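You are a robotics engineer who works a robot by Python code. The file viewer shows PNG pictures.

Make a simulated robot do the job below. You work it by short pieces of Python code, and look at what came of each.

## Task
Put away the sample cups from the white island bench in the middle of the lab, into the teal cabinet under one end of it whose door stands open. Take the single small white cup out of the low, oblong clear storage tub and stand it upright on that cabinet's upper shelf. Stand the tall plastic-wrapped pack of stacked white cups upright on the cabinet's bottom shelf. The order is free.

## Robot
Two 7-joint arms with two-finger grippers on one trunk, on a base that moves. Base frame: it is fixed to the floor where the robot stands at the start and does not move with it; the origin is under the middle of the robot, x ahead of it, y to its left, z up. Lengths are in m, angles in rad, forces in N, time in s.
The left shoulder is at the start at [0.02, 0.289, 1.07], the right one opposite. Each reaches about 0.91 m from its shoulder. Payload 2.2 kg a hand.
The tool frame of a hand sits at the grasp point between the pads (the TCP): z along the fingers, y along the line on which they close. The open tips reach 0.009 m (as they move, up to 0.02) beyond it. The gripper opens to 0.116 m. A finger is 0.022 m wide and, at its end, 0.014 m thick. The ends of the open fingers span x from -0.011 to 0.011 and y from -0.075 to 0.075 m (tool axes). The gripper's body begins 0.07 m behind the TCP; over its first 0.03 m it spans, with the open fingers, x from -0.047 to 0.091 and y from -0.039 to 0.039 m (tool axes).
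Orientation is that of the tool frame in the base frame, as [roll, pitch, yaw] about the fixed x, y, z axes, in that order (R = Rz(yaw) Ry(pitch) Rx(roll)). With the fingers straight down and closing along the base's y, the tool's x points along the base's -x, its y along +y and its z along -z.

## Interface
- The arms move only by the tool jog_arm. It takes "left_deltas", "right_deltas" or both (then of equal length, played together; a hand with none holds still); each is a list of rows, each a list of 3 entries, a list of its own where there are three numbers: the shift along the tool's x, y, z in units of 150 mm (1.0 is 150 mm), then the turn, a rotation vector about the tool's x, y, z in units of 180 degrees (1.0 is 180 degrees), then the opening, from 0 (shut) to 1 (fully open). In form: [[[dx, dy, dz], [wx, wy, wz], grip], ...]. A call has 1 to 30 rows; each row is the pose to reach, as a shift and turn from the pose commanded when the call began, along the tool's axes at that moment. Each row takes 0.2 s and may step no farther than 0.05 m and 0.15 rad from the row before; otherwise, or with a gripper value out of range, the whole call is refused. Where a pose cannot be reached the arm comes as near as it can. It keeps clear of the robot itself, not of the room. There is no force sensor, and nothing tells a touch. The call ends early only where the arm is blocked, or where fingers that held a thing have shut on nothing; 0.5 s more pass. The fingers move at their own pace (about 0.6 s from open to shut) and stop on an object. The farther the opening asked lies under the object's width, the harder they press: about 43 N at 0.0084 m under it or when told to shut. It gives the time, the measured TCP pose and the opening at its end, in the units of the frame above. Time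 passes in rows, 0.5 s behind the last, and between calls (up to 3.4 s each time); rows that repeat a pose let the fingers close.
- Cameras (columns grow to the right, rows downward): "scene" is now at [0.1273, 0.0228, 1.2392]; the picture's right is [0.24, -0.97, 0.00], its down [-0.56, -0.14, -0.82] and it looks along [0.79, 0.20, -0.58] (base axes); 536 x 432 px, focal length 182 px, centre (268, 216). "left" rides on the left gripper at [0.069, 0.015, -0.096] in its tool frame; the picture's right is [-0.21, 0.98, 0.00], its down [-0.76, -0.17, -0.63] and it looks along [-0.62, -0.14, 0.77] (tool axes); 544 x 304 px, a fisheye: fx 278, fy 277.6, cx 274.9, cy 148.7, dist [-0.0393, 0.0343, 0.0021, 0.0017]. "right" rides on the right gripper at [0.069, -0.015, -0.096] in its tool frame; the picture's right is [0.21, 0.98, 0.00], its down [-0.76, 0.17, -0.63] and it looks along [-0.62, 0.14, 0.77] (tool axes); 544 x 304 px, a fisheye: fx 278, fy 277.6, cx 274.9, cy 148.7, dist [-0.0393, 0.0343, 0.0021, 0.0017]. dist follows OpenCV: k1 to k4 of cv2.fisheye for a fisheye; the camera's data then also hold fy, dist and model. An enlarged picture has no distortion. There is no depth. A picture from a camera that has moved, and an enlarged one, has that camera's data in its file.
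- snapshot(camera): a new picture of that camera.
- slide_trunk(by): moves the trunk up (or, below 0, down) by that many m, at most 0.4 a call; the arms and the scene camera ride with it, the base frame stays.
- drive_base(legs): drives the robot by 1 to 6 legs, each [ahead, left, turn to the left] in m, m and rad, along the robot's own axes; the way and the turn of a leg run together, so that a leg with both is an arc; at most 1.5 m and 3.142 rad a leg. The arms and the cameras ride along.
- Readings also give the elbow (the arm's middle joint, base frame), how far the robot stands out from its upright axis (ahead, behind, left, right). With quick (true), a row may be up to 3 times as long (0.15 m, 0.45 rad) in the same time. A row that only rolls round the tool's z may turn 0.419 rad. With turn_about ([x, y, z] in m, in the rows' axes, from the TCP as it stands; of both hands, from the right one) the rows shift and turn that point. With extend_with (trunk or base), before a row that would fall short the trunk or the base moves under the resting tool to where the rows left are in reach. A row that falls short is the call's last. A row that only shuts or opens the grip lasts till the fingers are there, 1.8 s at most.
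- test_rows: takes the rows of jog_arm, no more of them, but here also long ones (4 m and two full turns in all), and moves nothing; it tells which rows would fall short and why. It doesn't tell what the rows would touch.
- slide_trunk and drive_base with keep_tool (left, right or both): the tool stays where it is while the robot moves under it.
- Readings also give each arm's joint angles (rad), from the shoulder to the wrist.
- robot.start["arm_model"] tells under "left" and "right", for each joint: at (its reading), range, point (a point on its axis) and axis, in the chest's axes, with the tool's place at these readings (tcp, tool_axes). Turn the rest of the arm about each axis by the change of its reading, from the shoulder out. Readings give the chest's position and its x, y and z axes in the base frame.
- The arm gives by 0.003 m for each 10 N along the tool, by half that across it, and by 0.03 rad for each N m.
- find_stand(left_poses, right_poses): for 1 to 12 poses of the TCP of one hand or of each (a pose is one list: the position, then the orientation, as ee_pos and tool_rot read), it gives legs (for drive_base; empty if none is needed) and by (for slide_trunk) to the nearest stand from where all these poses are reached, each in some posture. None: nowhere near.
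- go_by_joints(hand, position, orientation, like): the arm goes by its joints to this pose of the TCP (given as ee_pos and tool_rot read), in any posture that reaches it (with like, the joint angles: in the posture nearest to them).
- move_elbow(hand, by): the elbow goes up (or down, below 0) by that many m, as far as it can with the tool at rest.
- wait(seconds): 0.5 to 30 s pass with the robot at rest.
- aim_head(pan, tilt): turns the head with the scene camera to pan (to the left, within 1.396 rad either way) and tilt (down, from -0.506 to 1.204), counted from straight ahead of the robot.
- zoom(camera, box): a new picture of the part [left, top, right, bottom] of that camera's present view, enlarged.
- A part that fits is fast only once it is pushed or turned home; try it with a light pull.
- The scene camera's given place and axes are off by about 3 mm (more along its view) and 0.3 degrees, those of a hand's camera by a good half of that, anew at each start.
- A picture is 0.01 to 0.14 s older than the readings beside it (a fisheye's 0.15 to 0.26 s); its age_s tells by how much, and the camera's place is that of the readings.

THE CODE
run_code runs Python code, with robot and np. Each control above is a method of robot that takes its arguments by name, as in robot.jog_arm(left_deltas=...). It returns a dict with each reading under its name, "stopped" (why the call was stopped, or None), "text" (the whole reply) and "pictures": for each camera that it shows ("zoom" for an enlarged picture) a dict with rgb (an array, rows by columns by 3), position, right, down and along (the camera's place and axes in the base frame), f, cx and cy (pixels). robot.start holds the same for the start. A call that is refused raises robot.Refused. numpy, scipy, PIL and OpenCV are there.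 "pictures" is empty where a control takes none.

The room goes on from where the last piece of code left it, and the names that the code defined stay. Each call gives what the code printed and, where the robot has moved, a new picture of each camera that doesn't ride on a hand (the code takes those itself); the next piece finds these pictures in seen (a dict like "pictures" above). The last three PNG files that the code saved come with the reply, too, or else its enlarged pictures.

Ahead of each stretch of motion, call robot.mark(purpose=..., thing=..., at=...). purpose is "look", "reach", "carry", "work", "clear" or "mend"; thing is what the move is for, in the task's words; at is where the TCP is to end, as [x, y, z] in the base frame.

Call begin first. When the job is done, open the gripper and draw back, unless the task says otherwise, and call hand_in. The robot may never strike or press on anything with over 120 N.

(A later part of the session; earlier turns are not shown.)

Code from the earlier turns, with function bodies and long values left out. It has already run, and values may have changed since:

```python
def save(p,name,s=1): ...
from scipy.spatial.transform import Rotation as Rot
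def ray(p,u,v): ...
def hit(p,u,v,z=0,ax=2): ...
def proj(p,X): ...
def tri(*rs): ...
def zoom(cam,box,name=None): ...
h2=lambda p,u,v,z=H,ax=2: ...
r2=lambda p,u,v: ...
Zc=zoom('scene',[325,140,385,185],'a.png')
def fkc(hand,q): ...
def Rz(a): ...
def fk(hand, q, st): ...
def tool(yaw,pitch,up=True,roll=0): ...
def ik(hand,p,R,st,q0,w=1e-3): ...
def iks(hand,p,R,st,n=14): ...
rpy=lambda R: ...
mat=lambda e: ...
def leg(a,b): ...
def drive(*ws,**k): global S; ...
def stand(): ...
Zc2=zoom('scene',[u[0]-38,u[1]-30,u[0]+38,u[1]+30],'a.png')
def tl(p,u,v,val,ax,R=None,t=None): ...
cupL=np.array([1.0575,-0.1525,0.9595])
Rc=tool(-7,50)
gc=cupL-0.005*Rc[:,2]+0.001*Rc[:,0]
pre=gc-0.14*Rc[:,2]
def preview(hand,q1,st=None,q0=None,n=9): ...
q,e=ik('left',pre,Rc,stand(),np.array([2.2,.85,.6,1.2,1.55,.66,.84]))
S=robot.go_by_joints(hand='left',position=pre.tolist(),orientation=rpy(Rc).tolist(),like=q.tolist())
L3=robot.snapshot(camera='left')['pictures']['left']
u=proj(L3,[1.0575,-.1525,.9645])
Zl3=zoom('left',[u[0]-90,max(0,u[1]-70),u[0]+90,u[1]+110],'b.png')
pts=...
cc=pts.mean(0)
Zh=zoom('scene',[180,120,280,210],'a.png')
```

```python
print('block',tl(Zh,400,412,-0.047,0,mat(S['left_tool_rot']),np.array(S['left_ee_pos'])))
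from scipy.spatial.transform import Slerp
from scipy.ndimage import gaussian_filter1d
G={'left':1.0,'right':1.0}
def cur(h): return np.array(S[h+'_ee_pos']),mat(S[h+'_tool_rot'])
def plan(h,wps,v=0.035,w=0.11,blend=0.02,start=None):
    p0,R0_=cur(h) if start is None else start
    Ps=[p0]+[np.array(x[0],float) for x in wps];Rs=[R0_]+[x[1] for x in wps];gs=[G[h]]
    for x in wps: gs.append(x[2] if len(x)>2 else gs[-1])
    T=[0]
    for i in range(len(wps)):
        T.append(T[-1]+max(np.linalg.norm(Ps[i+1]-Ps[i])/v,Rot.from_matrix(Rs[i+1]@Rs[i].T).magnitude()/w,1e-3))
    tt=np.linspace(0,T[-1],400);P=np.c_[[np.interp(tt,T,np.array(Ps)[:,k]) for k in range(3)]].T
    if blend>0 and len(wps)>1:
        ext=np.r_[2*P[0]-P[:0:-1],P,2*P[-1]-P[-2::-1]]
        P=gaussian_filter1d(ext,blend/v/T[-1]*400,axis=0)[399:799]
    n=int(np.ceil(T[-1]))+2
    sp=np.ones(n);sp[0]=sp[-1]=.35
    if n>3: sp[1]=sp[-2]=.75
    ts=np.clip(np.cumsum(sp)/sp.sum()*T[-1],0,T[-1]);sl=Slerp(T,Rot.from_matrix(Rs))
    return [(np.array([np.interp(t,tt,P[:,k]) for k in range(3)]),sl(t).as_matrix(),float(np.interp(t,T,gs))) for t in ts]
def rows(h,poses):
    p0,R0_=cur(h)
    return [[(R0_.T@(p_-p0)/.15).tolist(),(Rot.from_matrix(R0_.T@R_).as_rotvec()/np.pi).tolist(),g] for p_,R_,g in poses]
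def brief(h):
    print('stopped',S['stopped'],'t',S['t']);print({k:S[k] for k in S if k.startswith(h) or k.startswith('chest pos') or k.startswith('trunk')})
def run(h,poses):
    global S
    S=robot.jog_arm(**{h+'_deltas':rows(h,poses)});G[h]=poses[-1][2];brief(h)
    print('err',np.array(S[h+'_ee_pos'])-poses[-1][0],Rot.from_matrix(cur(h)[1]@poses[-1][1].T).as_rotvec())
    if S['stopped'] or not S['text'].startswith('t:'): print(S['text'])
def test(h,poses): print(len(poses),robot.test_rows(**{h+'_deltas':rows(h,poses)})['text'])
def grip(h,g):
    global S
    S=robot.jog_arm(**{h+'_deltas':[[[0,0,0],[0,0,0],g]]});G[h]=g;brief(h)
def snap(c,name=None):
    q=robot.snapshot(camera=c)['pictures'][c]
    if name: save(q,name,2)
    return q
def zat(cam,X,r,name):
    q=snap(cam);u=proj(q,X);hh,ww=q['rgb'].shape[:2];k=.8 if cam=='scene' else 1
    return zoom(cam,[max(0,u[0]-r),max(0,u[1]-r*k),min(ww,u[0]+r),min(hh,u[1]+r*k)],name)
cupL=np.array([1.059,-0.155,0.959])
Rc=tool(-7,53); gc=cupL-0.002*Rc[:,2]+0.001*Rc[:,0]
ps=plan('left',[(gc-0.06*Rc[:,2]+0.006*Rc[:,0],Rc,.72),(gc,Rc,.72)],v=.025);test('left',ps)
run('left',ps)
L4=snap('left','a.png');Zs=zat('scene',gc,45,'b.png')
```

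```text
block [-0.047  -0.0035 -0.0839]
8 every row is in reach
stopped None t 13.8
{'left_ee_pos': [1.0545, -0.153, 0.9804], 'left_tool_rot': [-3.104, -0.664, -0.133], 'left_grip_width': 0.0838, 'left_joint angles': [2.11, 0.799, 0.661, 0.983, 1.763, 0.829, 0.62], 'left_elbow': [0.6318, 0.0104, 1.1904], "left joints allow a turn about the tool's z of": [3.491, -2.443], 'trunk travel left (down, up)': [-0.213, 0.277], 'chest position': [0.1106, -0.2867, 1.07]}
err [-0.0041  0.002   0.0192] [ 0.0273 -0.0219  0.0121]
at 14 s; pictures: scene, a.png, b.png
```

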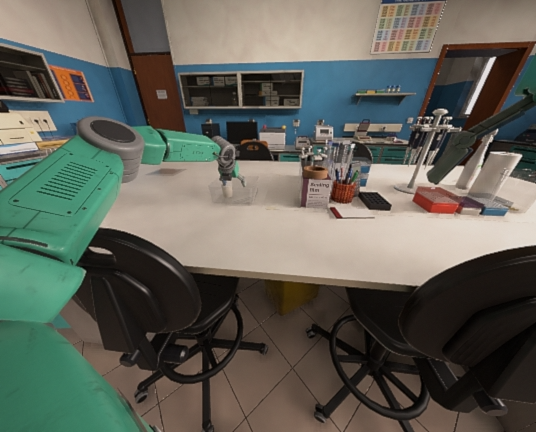

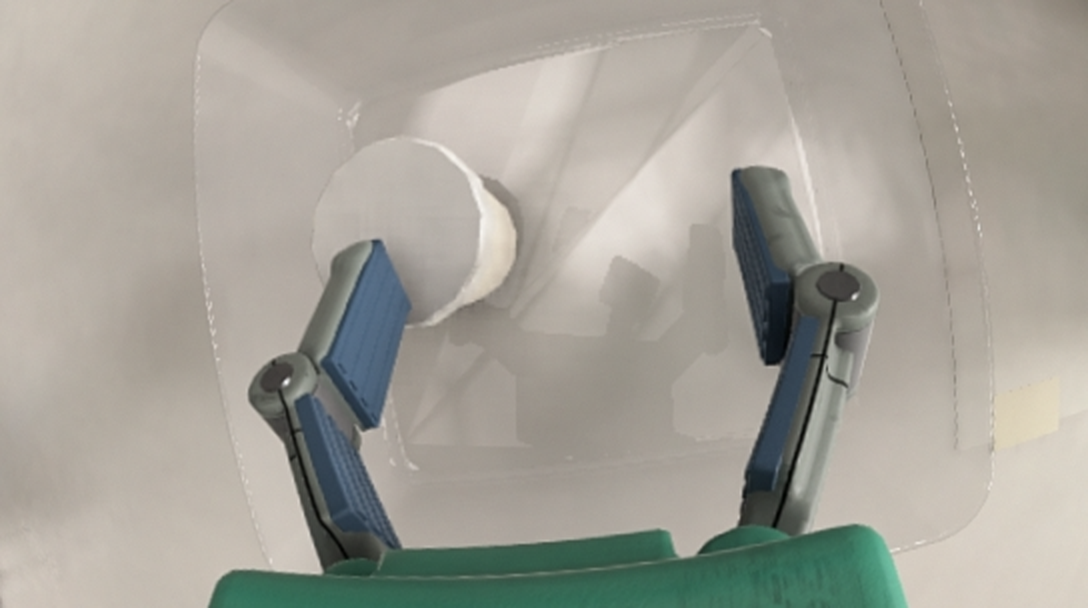

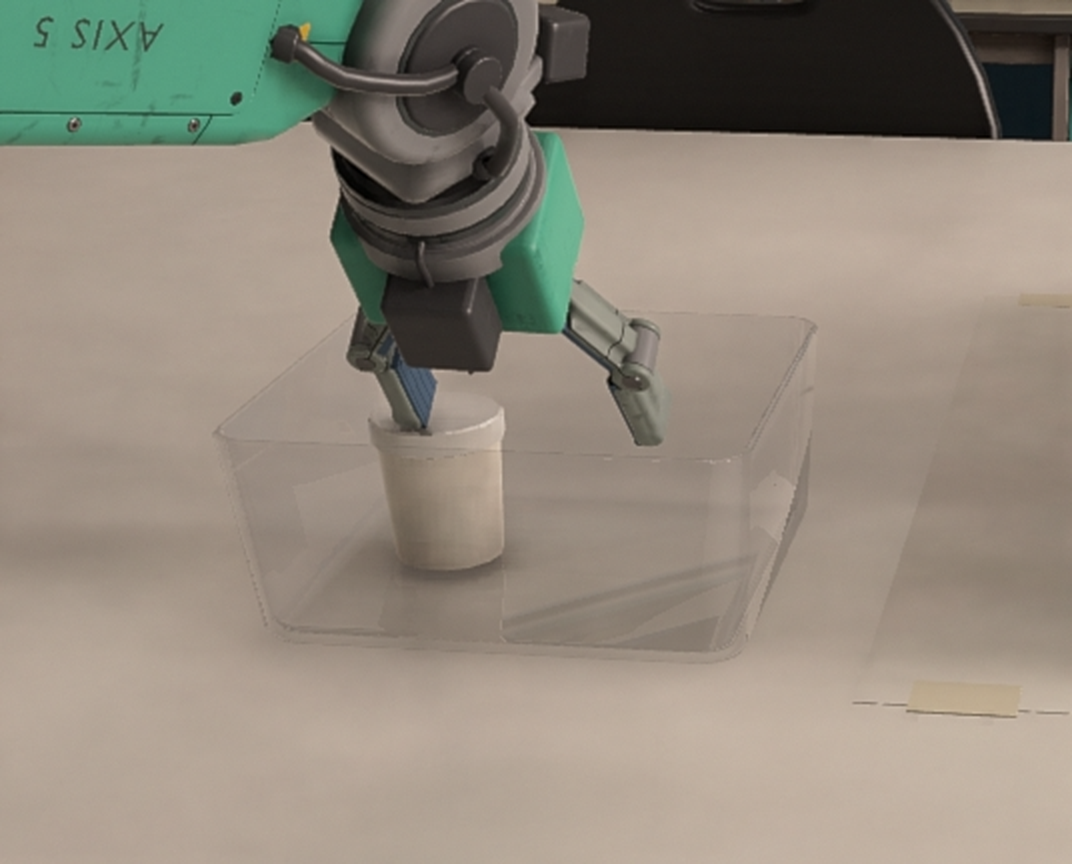

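```python
print(S['text'])
robot.mark(purpose='mend',thing='small white cup',at=(gc+[-0.004,0.002,0.032]).tolist())
d=np.array([-0.004,0.002,0.032])
S=robot.jog_arm(left_deltas=[[(Rc.T@d*s/.15).tolist(),[0,0,0],.72] for s in (.15,.35,.55,.75,.9,1)]);brief('left')
print(np.array(S['left_ee_pos'])-gc-d)
L5=snap('left','a.png');Zs=zat('scene',gc,45,'b.png')
```

```text
t: 13.8
left_ee_pos: [1.0545, -0.153, 0.9804]
left_tool_rot: [-3.104, -0.664, -0.133]
left_grip_width: 0.0838
left_joint angles: [2.11, 0.799, 0.661, 0.983, 1.763, 0.829, 0.62]
left_elbow: [0.6318, 0.0104, 1.1904]
right_ee_pos: [0.4029, -0.5583, 1.1924]
right_tool_rot: [-3.141, 0.001, 2.545]
right_grip_width: 0.1144
right_joint angles: [2.962, -0.086, 0.56, 1.525, -0.024, -1.421, 0.569]
right_elbow: [0.0647, -0.5481, 1.4198]
left joints allow a turn about the tool's z of: [3.491, -2.443]
trunk travel left (down, up): [-0.213, 0.277]
robot x, y, heading: [0.1136, -0.2839, -0.597]
stands out: [0.747, 0.305, 0.693, 0.351]
chest position: [0.1106, -0.2867, 1.07]
chest axes: [[0.8267, -0.5626, 0.001], [0.5626, 0.8267, 0.001], [-0.0014, -0.0003, 1.0]]
head pan, tilt: [0.599, 0.499]
stopped None t 15.6
{'left_ee_pos': [1.0548, -0.1541, 0.9943], 'left_tool_rot': [3.138, -0.647, -0.119], 'left_grip_width': 0.0816, 'left_joint angles': [2.145, 0.815, 0.684, 0.99, 1.792, 0.864, 0.586], 'left_elbow': [0.6263, 0.0161, 1.1945], "left joints allow a turn about the tool's z of": [3.491, -2.443], 'trunk travel left (down, up)': [-0.213, 0.277], 'chest position': [0.1165, -0.2855, 1.0688]}
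[ 0.0002 -0.0011  0.0011]
at 16 s; pictures: scene, a.png, b.png
```

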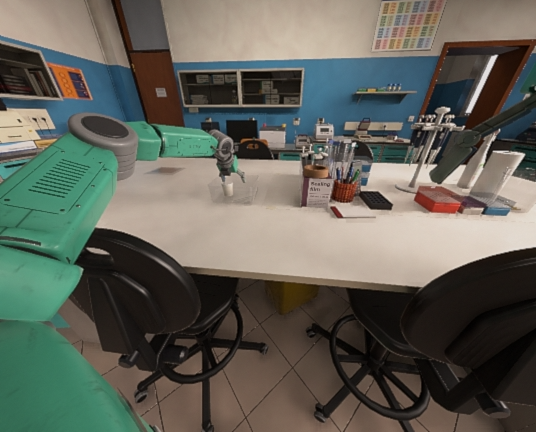

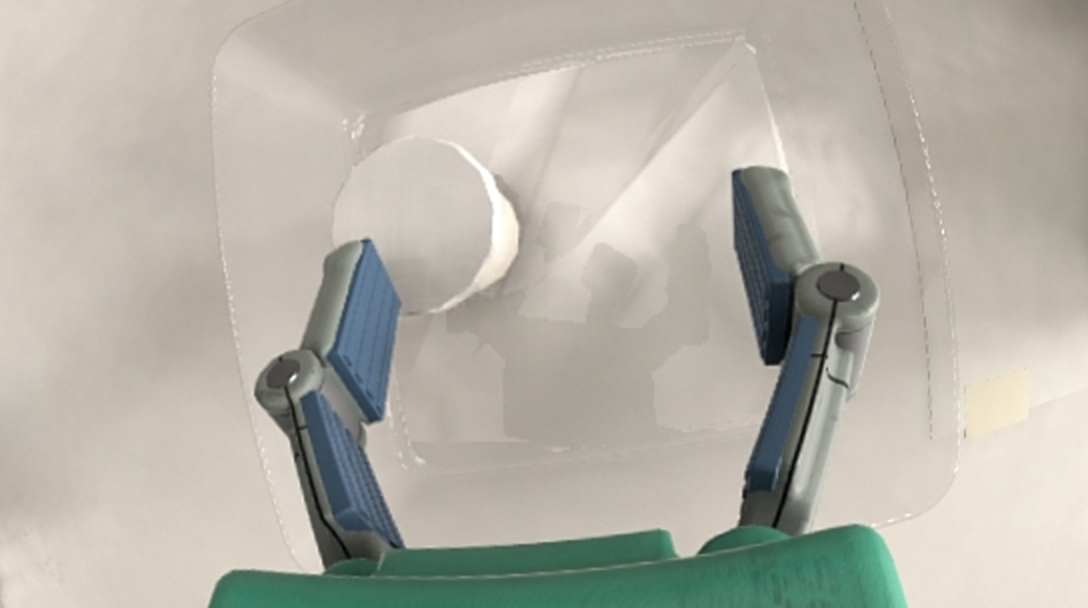

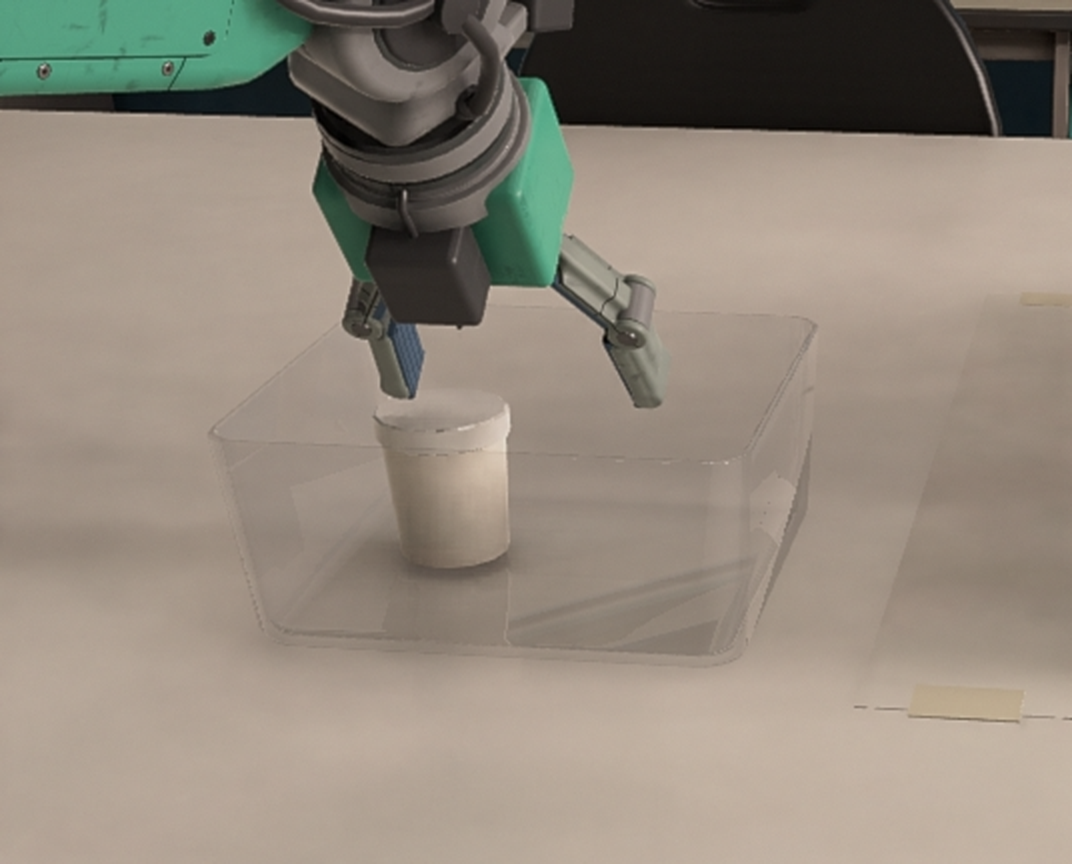

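```python
def circ(P_):
    P_=np.array(P_);A=np.c_[2*P_[:,0],2*P_[:,1],np.ones(len(P_))];s=np.linalg.lstsq(A,(P_[:,:2]**2).sum(1),rcond=None)[0];return s[:2],np.sqrt(s[2]+s[0]**2+s[1]**2)
print(circ([h2(L5,u,v,.9645) for u,v in [(412,136),(450,141),(484,166),(500,205),(499,248),(476,290),(440,313),(334,215),(349,178),(378,149)]]))
print(h2(Zs,443,410,.9645),tri(r2(Zs,443,410),r2(L5,417,224)))
print('left rim',h2(L5,215,100,.985),h2(L5,232,300,.985),h2(L5,290,550,.985))
CMD={'left':(gc+d,Rc)}
```

```text
(array([ 1.0805, -0.1159]), np.float64(0.026352631454334915))
[ 1.0803 -0.1107  0.9645] (array([ 1.0804, -0.1137,  0.9637]), [0.0031, 0.0031])
left rim [ 1.1371 -0.0689  0.985 ] [ 1.0753 -0.0616  0.985 ] [ 0.9984 -0.0514  0.985 ]
at 16 s; pictures: none, as the robot has not moved
```

```python
Zw=zoom('left',[90,50,270,230],'a.png');Zf=zoom('left',[340,70,470,200],'b.png')
Zs2=zat('scene',[1.08,-.10,.96],22,'c.png')
```

```text
at 16 s; pictures: a.png, b.png, c.png
```

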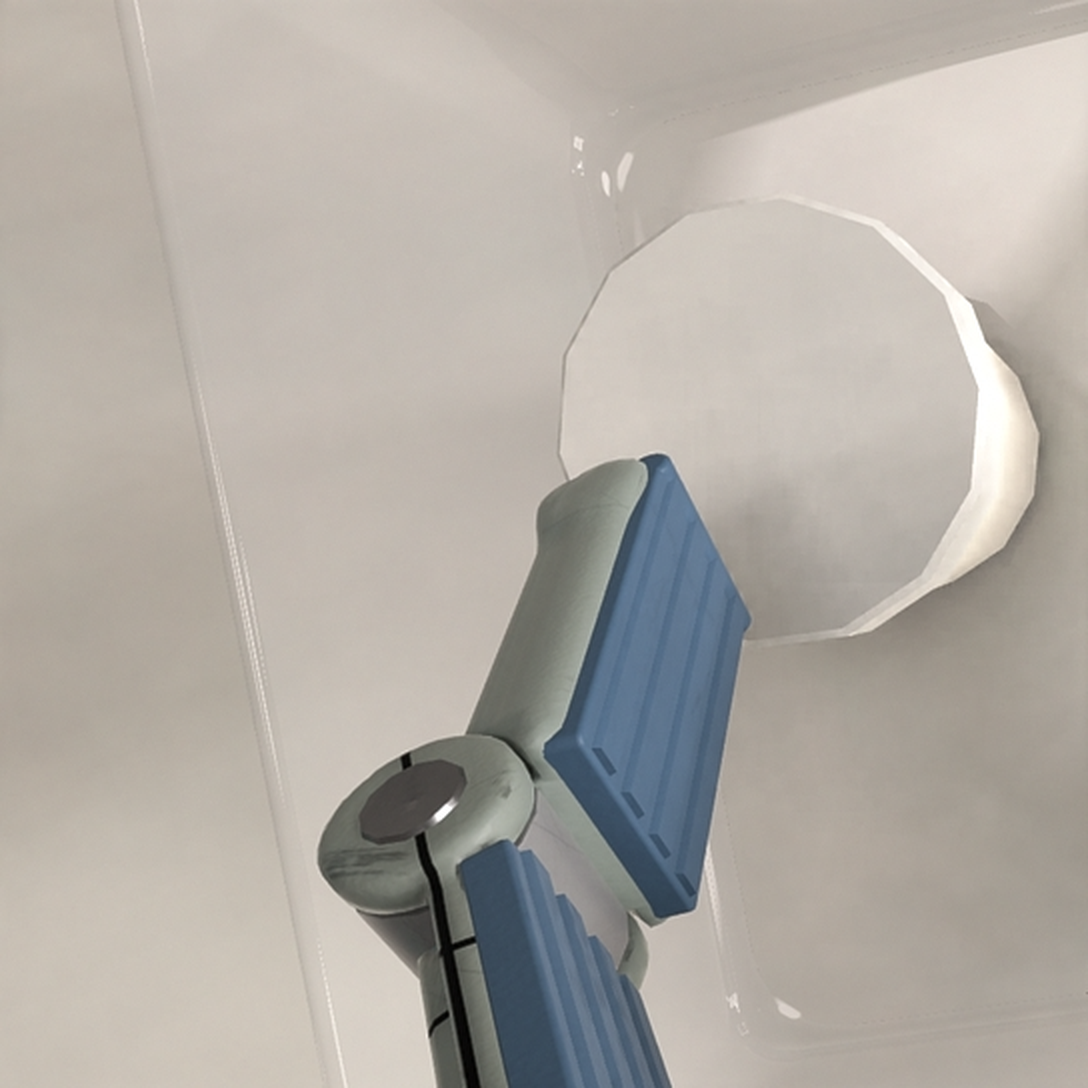

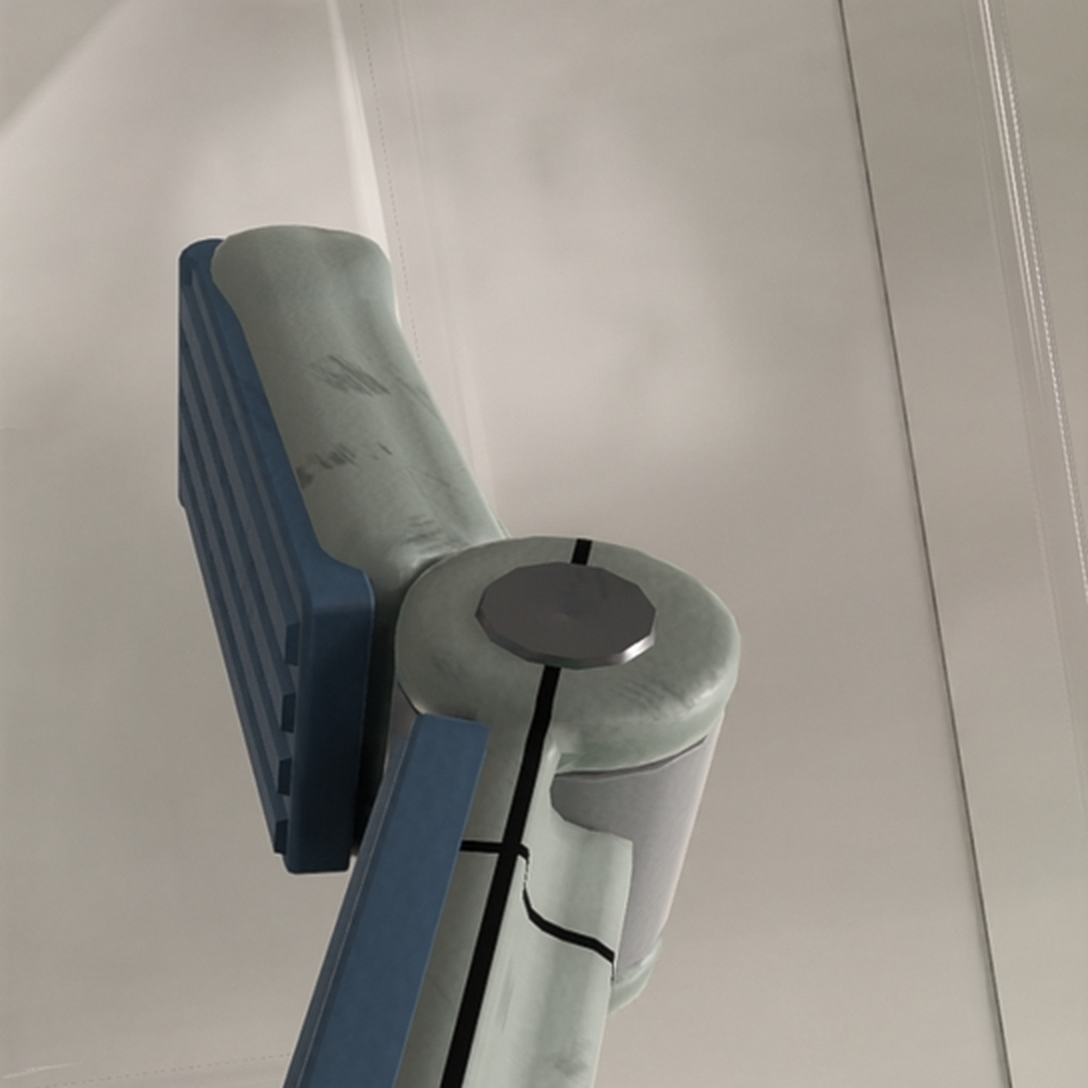

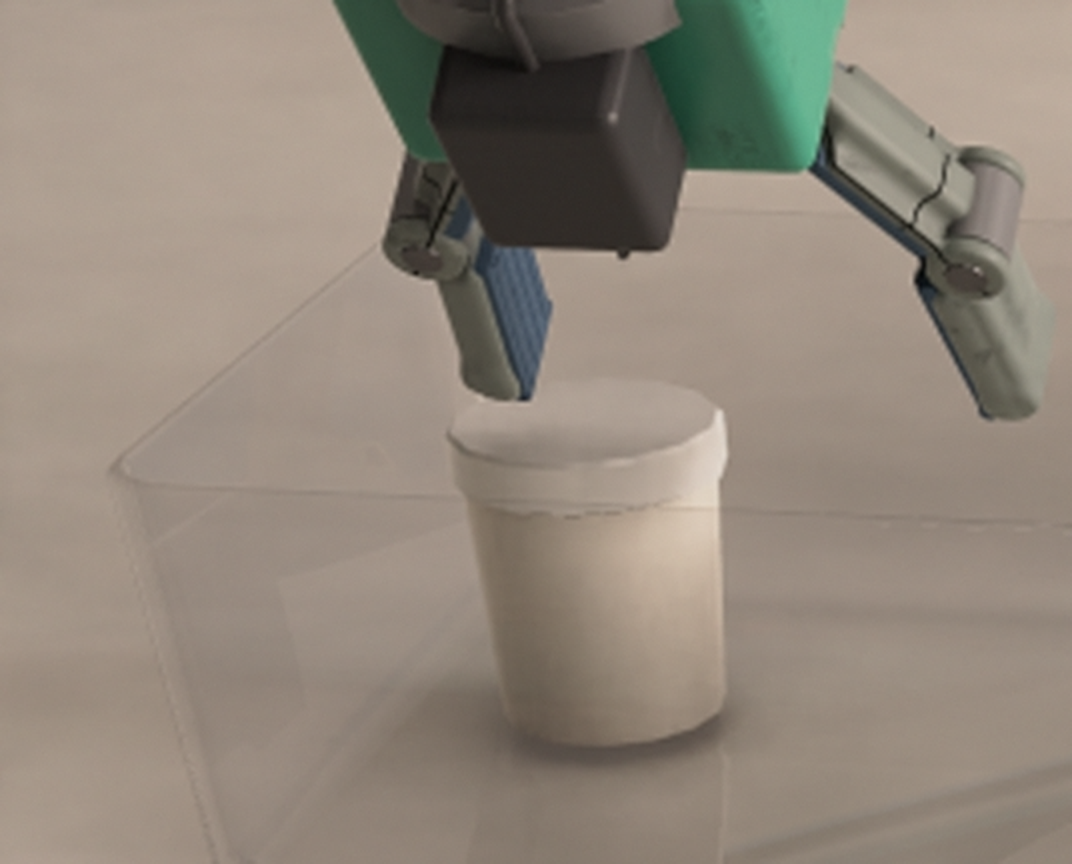

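```python
pl,Rl=cur('left')
for n,u,v,x in [('tip pad',665,455,.010),('tip back',545,500,.009),('pad root',577,738,.010),('knuckle c',413,800,.013),('knuckle out',320,845,.012)]: print(n,tl(Zw,u,v,x,0))
for n,u,v,x in [('tip pad',185,248,.010),('tip back',385,250,.009),('pad root',305,600,.010),('knuckle c',565,610,.013),('knuckle out',738,630,.012)]: print(n,tl(Zf,u,v,x,0))
c5,r5=circ([h2(Zw,u,v,.964) for u,v in [(785,194),(876,220),(951,287),(985,380),(978,485),(928,582),(850,634),(560,455),(563,357),(610,272),(692,212)]]);print(c5,r5)
wo=[h2(Zw,u,v,.985) for u,v in [(119,0),(222,560),(318,1080)]];wi=[h2(Zw,u,v,.985) for u,v in [(136,0),(244,560),(343,1080)]];print(wo,wi)
t_=wi[0]-wi[2];t_/=np.linalg.norm(t_);nw=np.array([-t_[1],t_[0],0]);C=np.r_[c5,.959];print('wall dist',(wi[1]-C)@nw,np.degrees(np.arctan2(t_[1],t_[0])))
for yaw in (-30,-7,5,15,25,35):
  for back in (.002,.008):
    R_=tool(yaw,53);g_=C-back*R_[:,2]+.001*R_[:,0];hw=.0265+.003
    out=[]
    for x,y,z_ in [(.010,.013,.018),(-.010,.013,.018),(-.012,.019,-.024),(.012,.019,-.024)]:
        X=g_+R_@np.array([x,-(hw+y),z_]);out.append((round((wi[1]-X)@nw-max(0,.985-X[2])*.12,4),round(X[2],3)))
    print(yaw,back,np.array(out).tolist(),ik('left',g_,R_,stand(),np.array(S['left_joint angles']))[0][3])
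```

```text
tip pad [ 0.01   -0.0434  0.0133]
tip back [ 0.009  -0.0558  0.0109]
pad root [ 0.01   -0.0391 -0.0266]
knuckle c [ 0.013  -0.0475 -0.0338]
knuckle out [ 0.012  -0.0544 -0.0357]
tip pad [0.01   0.0435 0.0129]
tip back [0.009  0.0558 0.0091]
pad root [ 0.01    0.0391 -0.0266]
knuckle c [ 0.013   0.0485 -0.0339]
knuckle out [ 0.012   0.0553 -0.036 ]
[ 1.081 -0.115] 0.026445442392885182
[array([ 1.1406, -0.0675,  0.985 ]), array([ 1.0811, -0.0599,  0.985 ]), array([ 1.0246, -0.0527,  0.985 ])] [array([ 1.14  , -0.0694,  0.985 ]), array([ 1.0803, -0.0624,  0.985 ]), array([ 1.0239, -0.0556,  0.985 ])]
wall dist 0.05213747840301264 -6.786861542851648
-30 0.002 [[0.0165, 0.953], [0.0087, 0.941], [-0.0035, 0.973], [0.0055, 0.988]] 0.6672952854181761
-30 0.008 [[0.0156, 0.958], [0.0079, 0.946], [-0.0043, 0.978], [0.0041, 0.992]] 0.697860447243651
-7 0.002 [[0.0058, 0.953], [0.0043, 0.941], [0.0021, 0.973], [0.0036, 0.988]] 0.8172893012973732
-7 0.008 [[0.0064, 0.958], [0.0049, 0.946], [0.0027, 0.978], [0.0036, 0.992]] 0.845403956881854
5 0.002 [[0.0029, 0.953], [0.0047, 0.941], [0.0082, 0.973], [0.0057, 0.988]] 0.8023001371102216
5 0.008 [[0.0042, 0.958], [0.006, 0.946], [0.0095, 0.978], [0.0065, 0.992]] 0.8305544586708742
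15 0.002 [[0.002, 0.953], [0.0065, 0.941], [0.0147, 0.973], [0.0091, 0.988]] 0.7416419045367357
15 0.008 [[0.0039, 0.958], [0.0084, 0.946], [0.0167, 0.978], [0.0104, 0.992]] 0.7706697336866424
25 0.002 [[0.0025, 0.953], [0.0094, 0.941], [0.0224, 0.973], [0.0137, 0.988]] 0.6236063510717393
25 0.008 [[0.0049, 0.958], [0.0119, 0.946], [0.0248, 0.978], [0.0156, 0.992]] 0.6555428573965953
35 0.002 [[0.0043, 0.953], [0.0135, 0.941], [0.0308, 0.973], [0.0195, 0.988]] 0.3747905302589261
35 0.008 [[0.0073, 0.958], [0.0165, 0.946], [0.0338, 0.978], [0.0219, 0.992]] 0.42861900451689655
at 16 s; pictures: none, as the robot has not moved
```

```python
meas=lambda h:(np.array(S[h+'_ee_pos']),mat(S[h+'_tool_rot']))
def cur(h): return CMD[h] if CMD.get(h) is not None else meas(h)
def run(h,poses):
    global S
    S=robot.jog_arm(**{h+'_deltas':rows(h,poses)});G[h]=poses[-1][2];brief(h)
    CMD[h]=poses[-1][:2]
    print('err',meas(h)[0]-poses[-1][0],Rot.from_matrix(meas(h)[1]@poses[-1][1].T).as_rotvec())
    if S['stopped'] or not S['text'].startswith('t:'): print(S['text']);CMD[h]=None
Rc=tool(-2,53);C=np.array([1.0808,-0.1145,0.959])
gc=C-.002*Rc[:,2]+.001*Rc[:,0]+.0025*Rc[:,1]
robot.mark(purpose='mend',thing='small white cup',at=gc.tolist())
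ps=plan('left',[(gc+[-.003,0,.034],Rc,.56)],v=.007)
ps=[(a_,b_,.56) for a_,b_,_ in ps]
run('left',ps)
L6=snap('left','a.png');Zw=zoom('left',[150,30,390,270],'b.png');Zs2=zat('scene',[1.08,-.10,.96],22,'c.png')
```

```text
stopped None t 17.7
{'left_ee_pos': [1.0777, -0.1172, 0.9956], 'left_tool_rot': [3.136, -0.646, -0.031], 'left_grip_width': 0.0636, 'left_joint angles': [2.087, 0.805, 0.703, 0.838, 1.836, 0.894, 0.539], 'left_elbow': [0.6294, 0.0095, 1.1803], "left joints allow a turn about the tool's z of": [3.491, -2.618], 'trunk travel left (down, up)': [-0.213, 0.277], 'chest position': [0.1166, -0.2854, 1.0688]}
err [ 0.0004 -0.0002  0.0004] [-0.0045 -0.0001  0.0005]
at 18 s; pictures: scene, a.png, b.png, c.png
```

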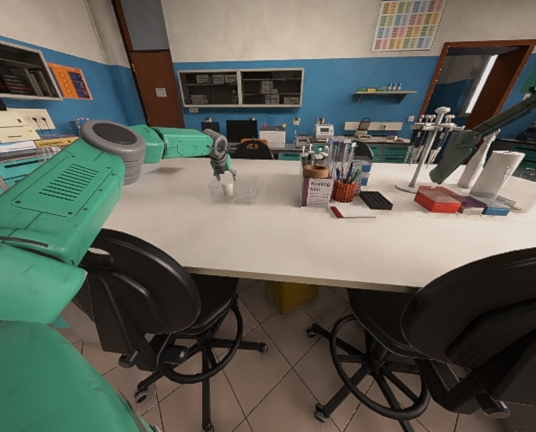

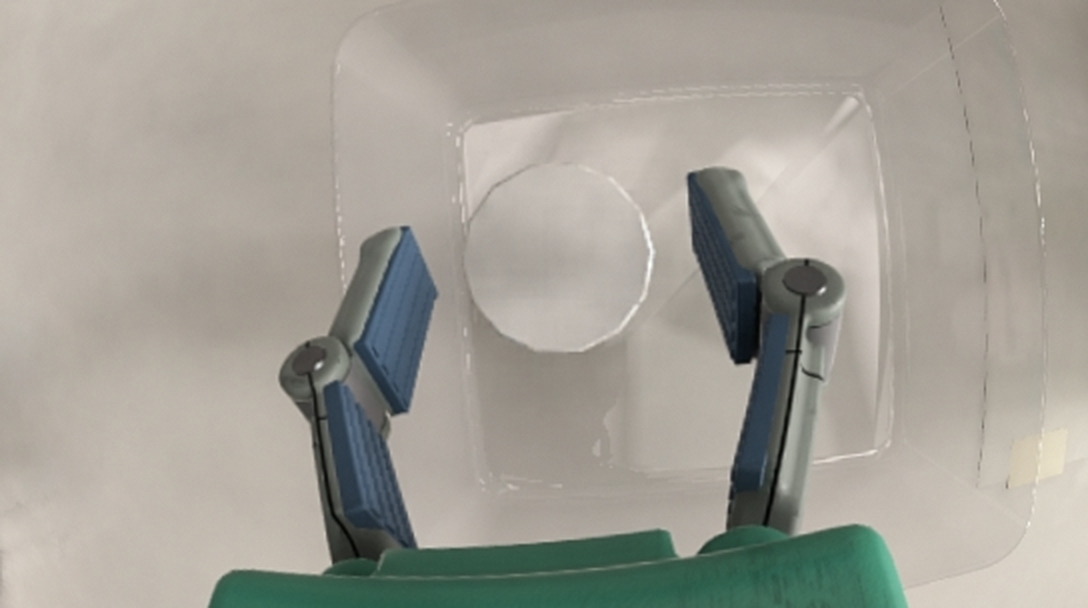

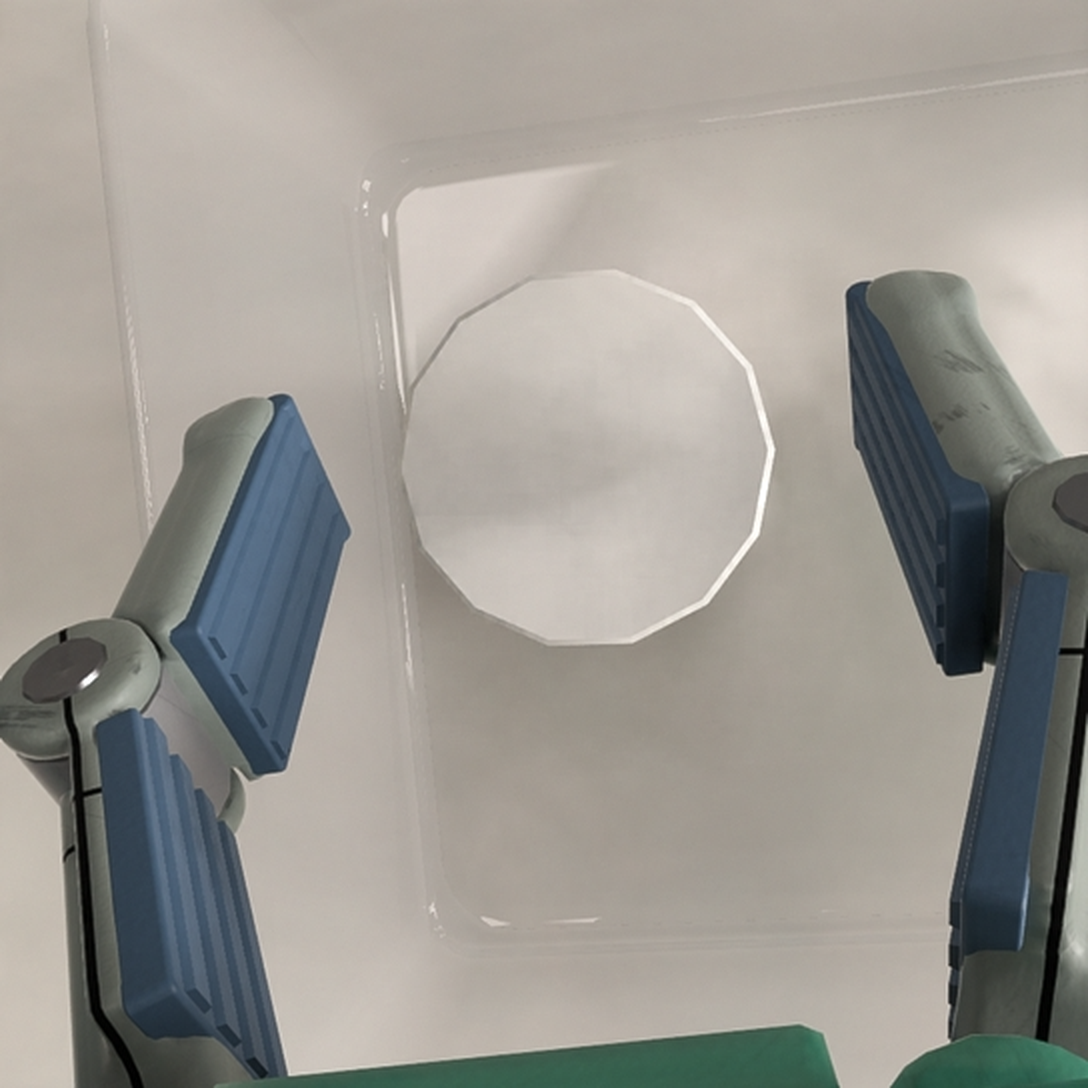

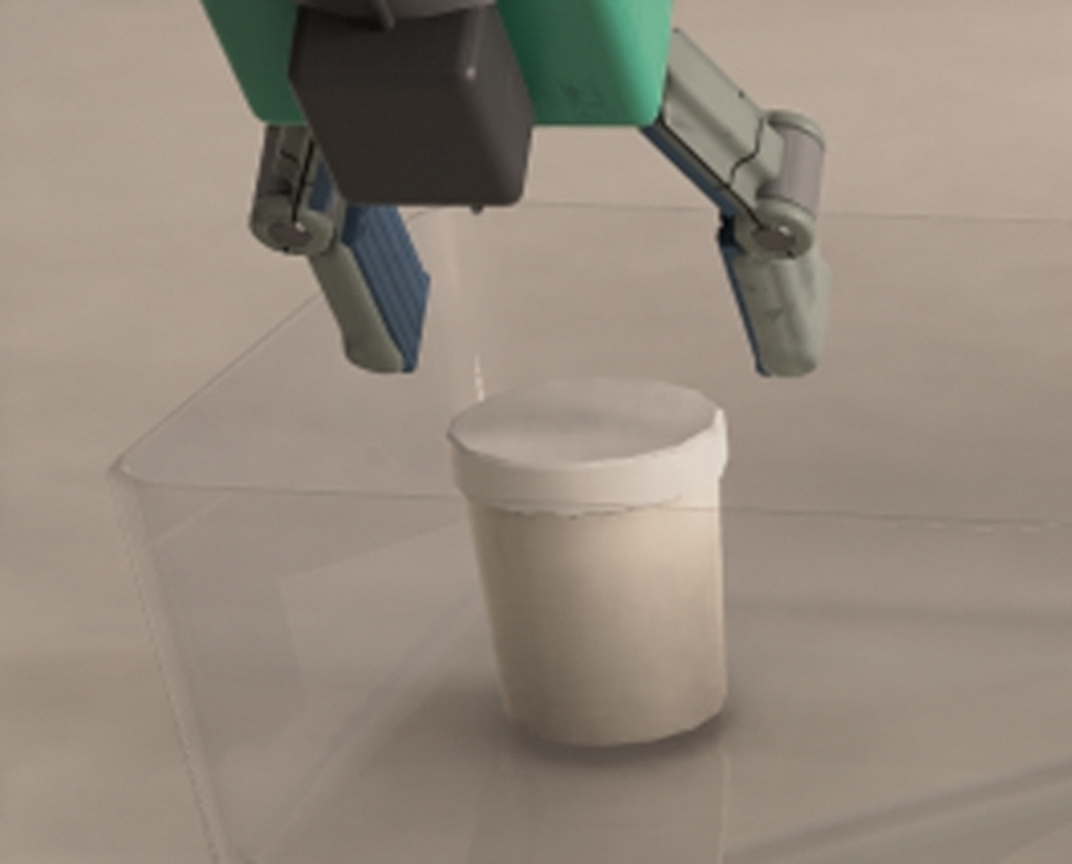

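```python
c6,r6=circ([h2(Zw,u,v,.964) for u,v in [(615,269),(697,301),(753,365),(774,450),(759,535),(708,605),(633,643),(548,645),(472,610),(420,547),(402,466),(415,386),(460,319),(532,277)]]);print(c6,r6)
C=np.r_[c6,.959];gc=C+.001*Rc[:,2]+.002*Rc[:,1]
robot.mark(purpose='reach',thing='small white cup',at=gc.tolist())
run('left',plan('left',[(gc,Rc,.56)],v=.0045))
L7=snap('left','a.png');Zs2=zat('scene',[1.08,-.10,.96],22,'c.png')
```

```text
[ 1.0812 -0.1167] 0.026548560766683604
stopped None t 20.3
{'left_ee_pos': [1.0826, -0.118, 0.9594], 'left_tool_rot': [3.138, -0.646, -0.031], 'left_grip_width': 0.0636, 'left_joint angles': [2.023, 0.805, 0.703, 0.834, 1.831, 0.834, 0.559], 'left_elbow': [0.6362, 0.0054, 1.1631], "left joints allow a turn about the tool's z of": [3.491, -2.443], 'trunk travel left (down, up)': [-0.213, 0.277], 'chest position': [0.1165, -0.2854, 1.0688]}
err [0.0009 0.0007 0.0012] [-0.0029 -0.0001  0.0017]
at 20 s; pictures: scene, a.png, c.png
```

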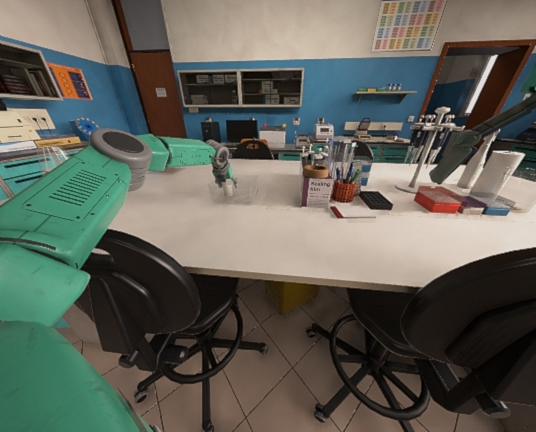

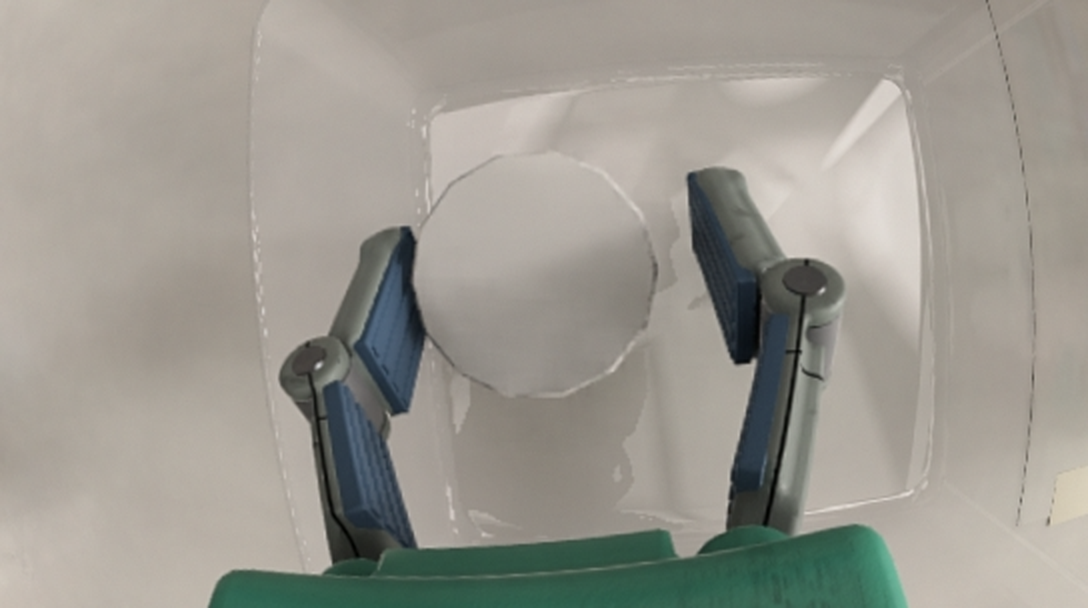

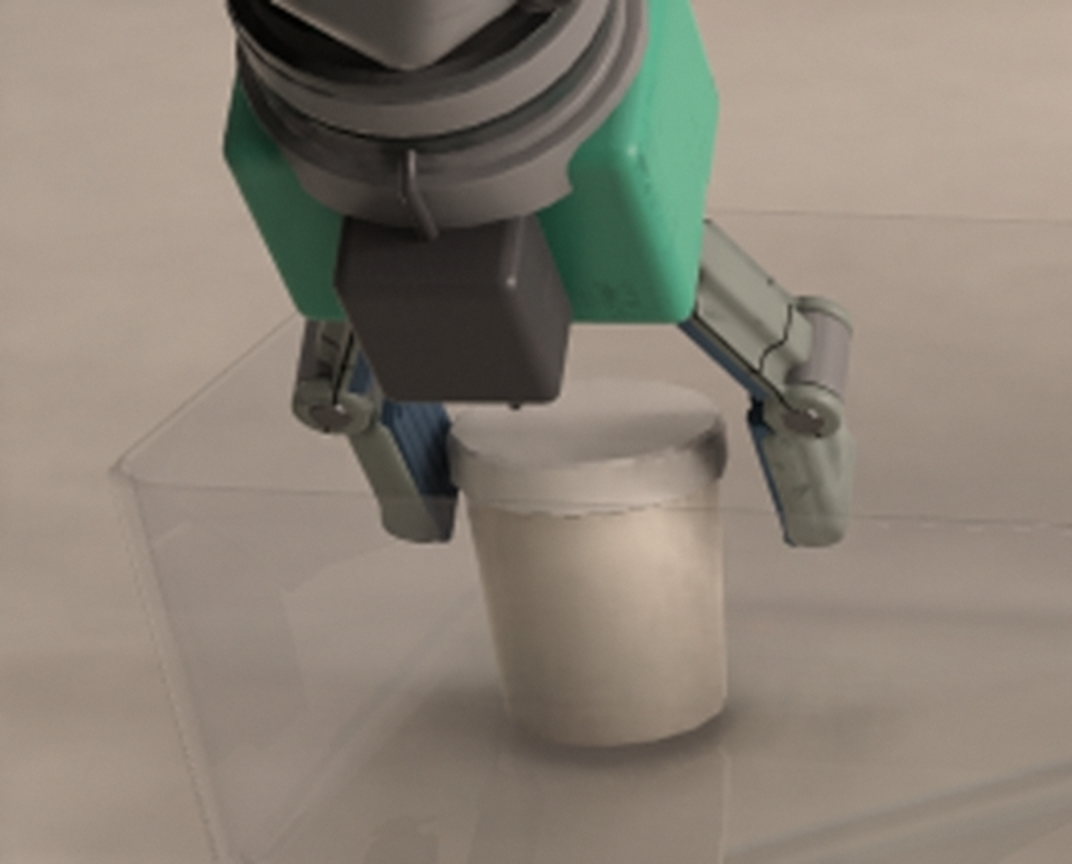

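```python
grip('left',0.395)
L8=snap('left','a.png');Zs2=zat('scene',[1.08,-.10,.96],22,'c.png')
```

```text
stopped None t 21.6
{'left_ee_pos': [1.0826, -0.1182, 0.9599], 'left_tool_rot': [3.136, -0.646, -0.031], 'left_grip_width': 0.0486, 'left_joint angles': [2.025, 0.805, 0.703, 0.834, 1.831, 0.834, 0.559], 'left_elbow': [0.6362, 0.0054, 1.1631], "left joints allow a turn about the tool's z of": [3.491, -2.443], 'trunk travel left (down, up)': [-0.213, 0.277], 'chest position': [0.1166, -0.2854, 1.0688]}
at 22 s; pictures: scene, a.png, c.png
```

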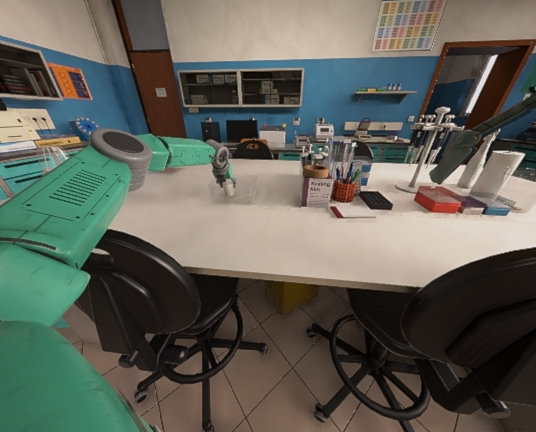

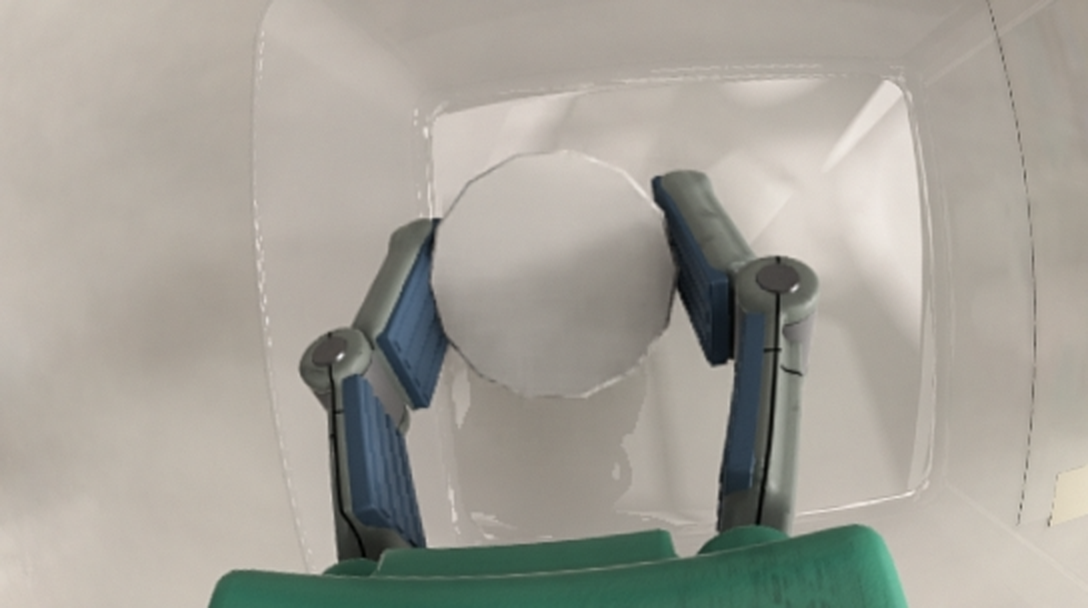

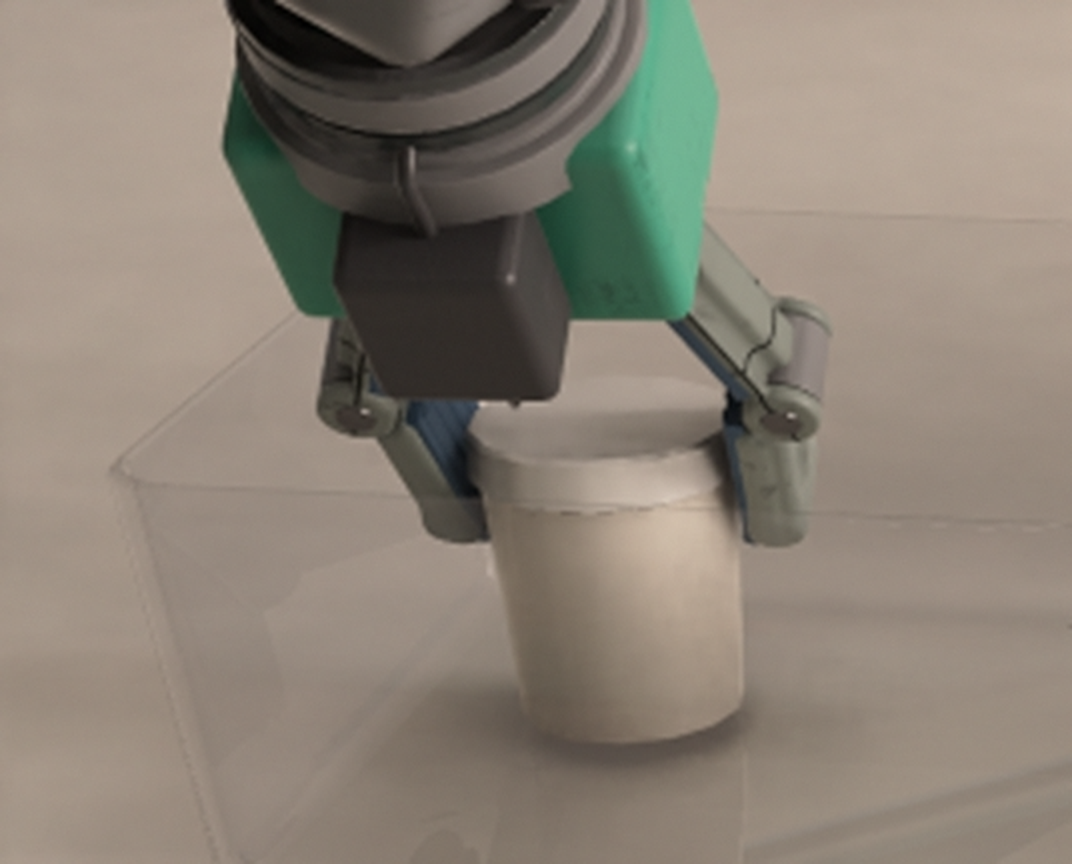

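```python
def rb(x,y,z,st=None):
    st=stand() if st is None else st
    return Rz(st[2])@np.array([x,y,z])+[st[0],st[1],0]
def sim(h,poses,st=None,q=None,every=3):
    st=stand() if st is None else st;q=np.array(S[h+'_joint angles']) if q is None else q
    for i,(p_,R_,g) in enumerate(poses):
        q,e=ik(h,p_,R_,st,q,w=3e-3)
        if i%every==0 or i==len(poses)-1:
            pts=fk(h,q,st)[2];print(i,np.round(p_,2),np.round(q,2),round(e,4),'elb',np.round(pts[3],2),'wr',np.round(pts[5],2))
    return q
carryL=rb(.52,.30,1.15);Rcar=tool(-45,53)
up=gc+[-.015,-.02,.11]
robot.mark(purpose='carry',thing='small white cup',at=carryL.tolist())
ps=[(gc+(up-gc)*s,Rc,G['left']) for s in (.03,.08,.16,.27,.41,.58,.78)]
ps2=plan('left',[(up+[-.01,0,.02],Rc),(carryL,Rcar)],v=.03,start=ps[-1][:2])
ps=ps+ps2[1:]
sim('left',ps);test('left',ps)
run('left',ps)
L8=snap('left','a.png');Zs2=zat('scene',carryL,50,'b.png');Zs3=zat('scene',[1.06,-.15,.94],38,'c.png')
```

```text
0 [ 1.08 -0.12  0.96] [2.   0.8  0.71 0.81 1.85 0.83 0.54] 0.0 elb [0.64 0.   1.16] wr [ 0.96 -0.12  1.13]
3 [ 1.08 -0.12  0.99] [2.04 0.79 0.71 0.81 1.84 0.88 0.54] 0.0 elb [0.64 0.   1.17] wr [ 0.95 -0.12  1.15]
6 [ 1.07 -0.13  1.04] [2.12 0.76 0.72 0.78 1.86 0.98 0.51] 0.0 elb [ 0.63 -0.01  1.2 ] wr [ 0.95 -0.13  1.21]
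9 [ 1.02 -0.16  1.1 ] [2.33 0.81 0.69 1.05 1.79 1.04 0.59] 0.0 elb [0.61 0.03 1.24] wr [ 0.89 -0.15  1.26]
12 [ 0.94 -0.2   1.11] [2.5  0.89 0.68 1.39 1.73 1.06 0.67] 0.0 elb [0.58 0.07 1.25] wr [ 0.82 -0.17  1.27]
15 [ 0.87 -0.24  1.12] [2.6  0.92 0.71 1.63 1.72 1.08 0.7 ] 0.0 elb [0.57 0.09 1.26] wr [ 0.75 -0.19  1.29]
18 [ 0.79 -0.29  1.14] [2.67 0.91 0.77 1.8  1.77 1.09 0.72] 0.0 elb [0.55 0.09 1.27] wr [ 0.69 -0.21  1.3 ]
21 [ 0.72 -0.32  1.15] [2.7  0.88 0.84 1.92 1.83 1.08 0.72] 0.0 elb [0.55 0.09 1.29] wr [ 0.63 -0.24  1.31]
22 [ 0.71 -0.33  1.15] [2.7  0.87 0.85 1.93 1.84 1.08 0.72] 0.0 elb [0.55 0.09 1.29] wr [ 0.62 -0.24  1.32]
23 every row is in reach
stopped None t 26.6
{'left_ee_pos': [0.7129, -0.3306, 1.1475], 'left_tool_rot': [-3.136, -0.648, -0.788], 'left_grip_width': 0.0486, 'left_joint angles': [2.714, 0.85, 0.833, 1.934, 1.847, 1.058, 0.731], 'left_elbow': [0.5403, 0.0821, 1.2966], "left joints allow a turn about the tool's z of": [3.665, -2.443], 'trunk travel left (down, up)': [-0.213, 0.277], 'chest position': [0.1161, -0.2858, 1.0693]}
err [ 0.0006 -0.0013 -0.0025] [ 0.0016 -0.0047  0.0008]
at 27 s; pictures: scene, a.png, b.png, c.png
```

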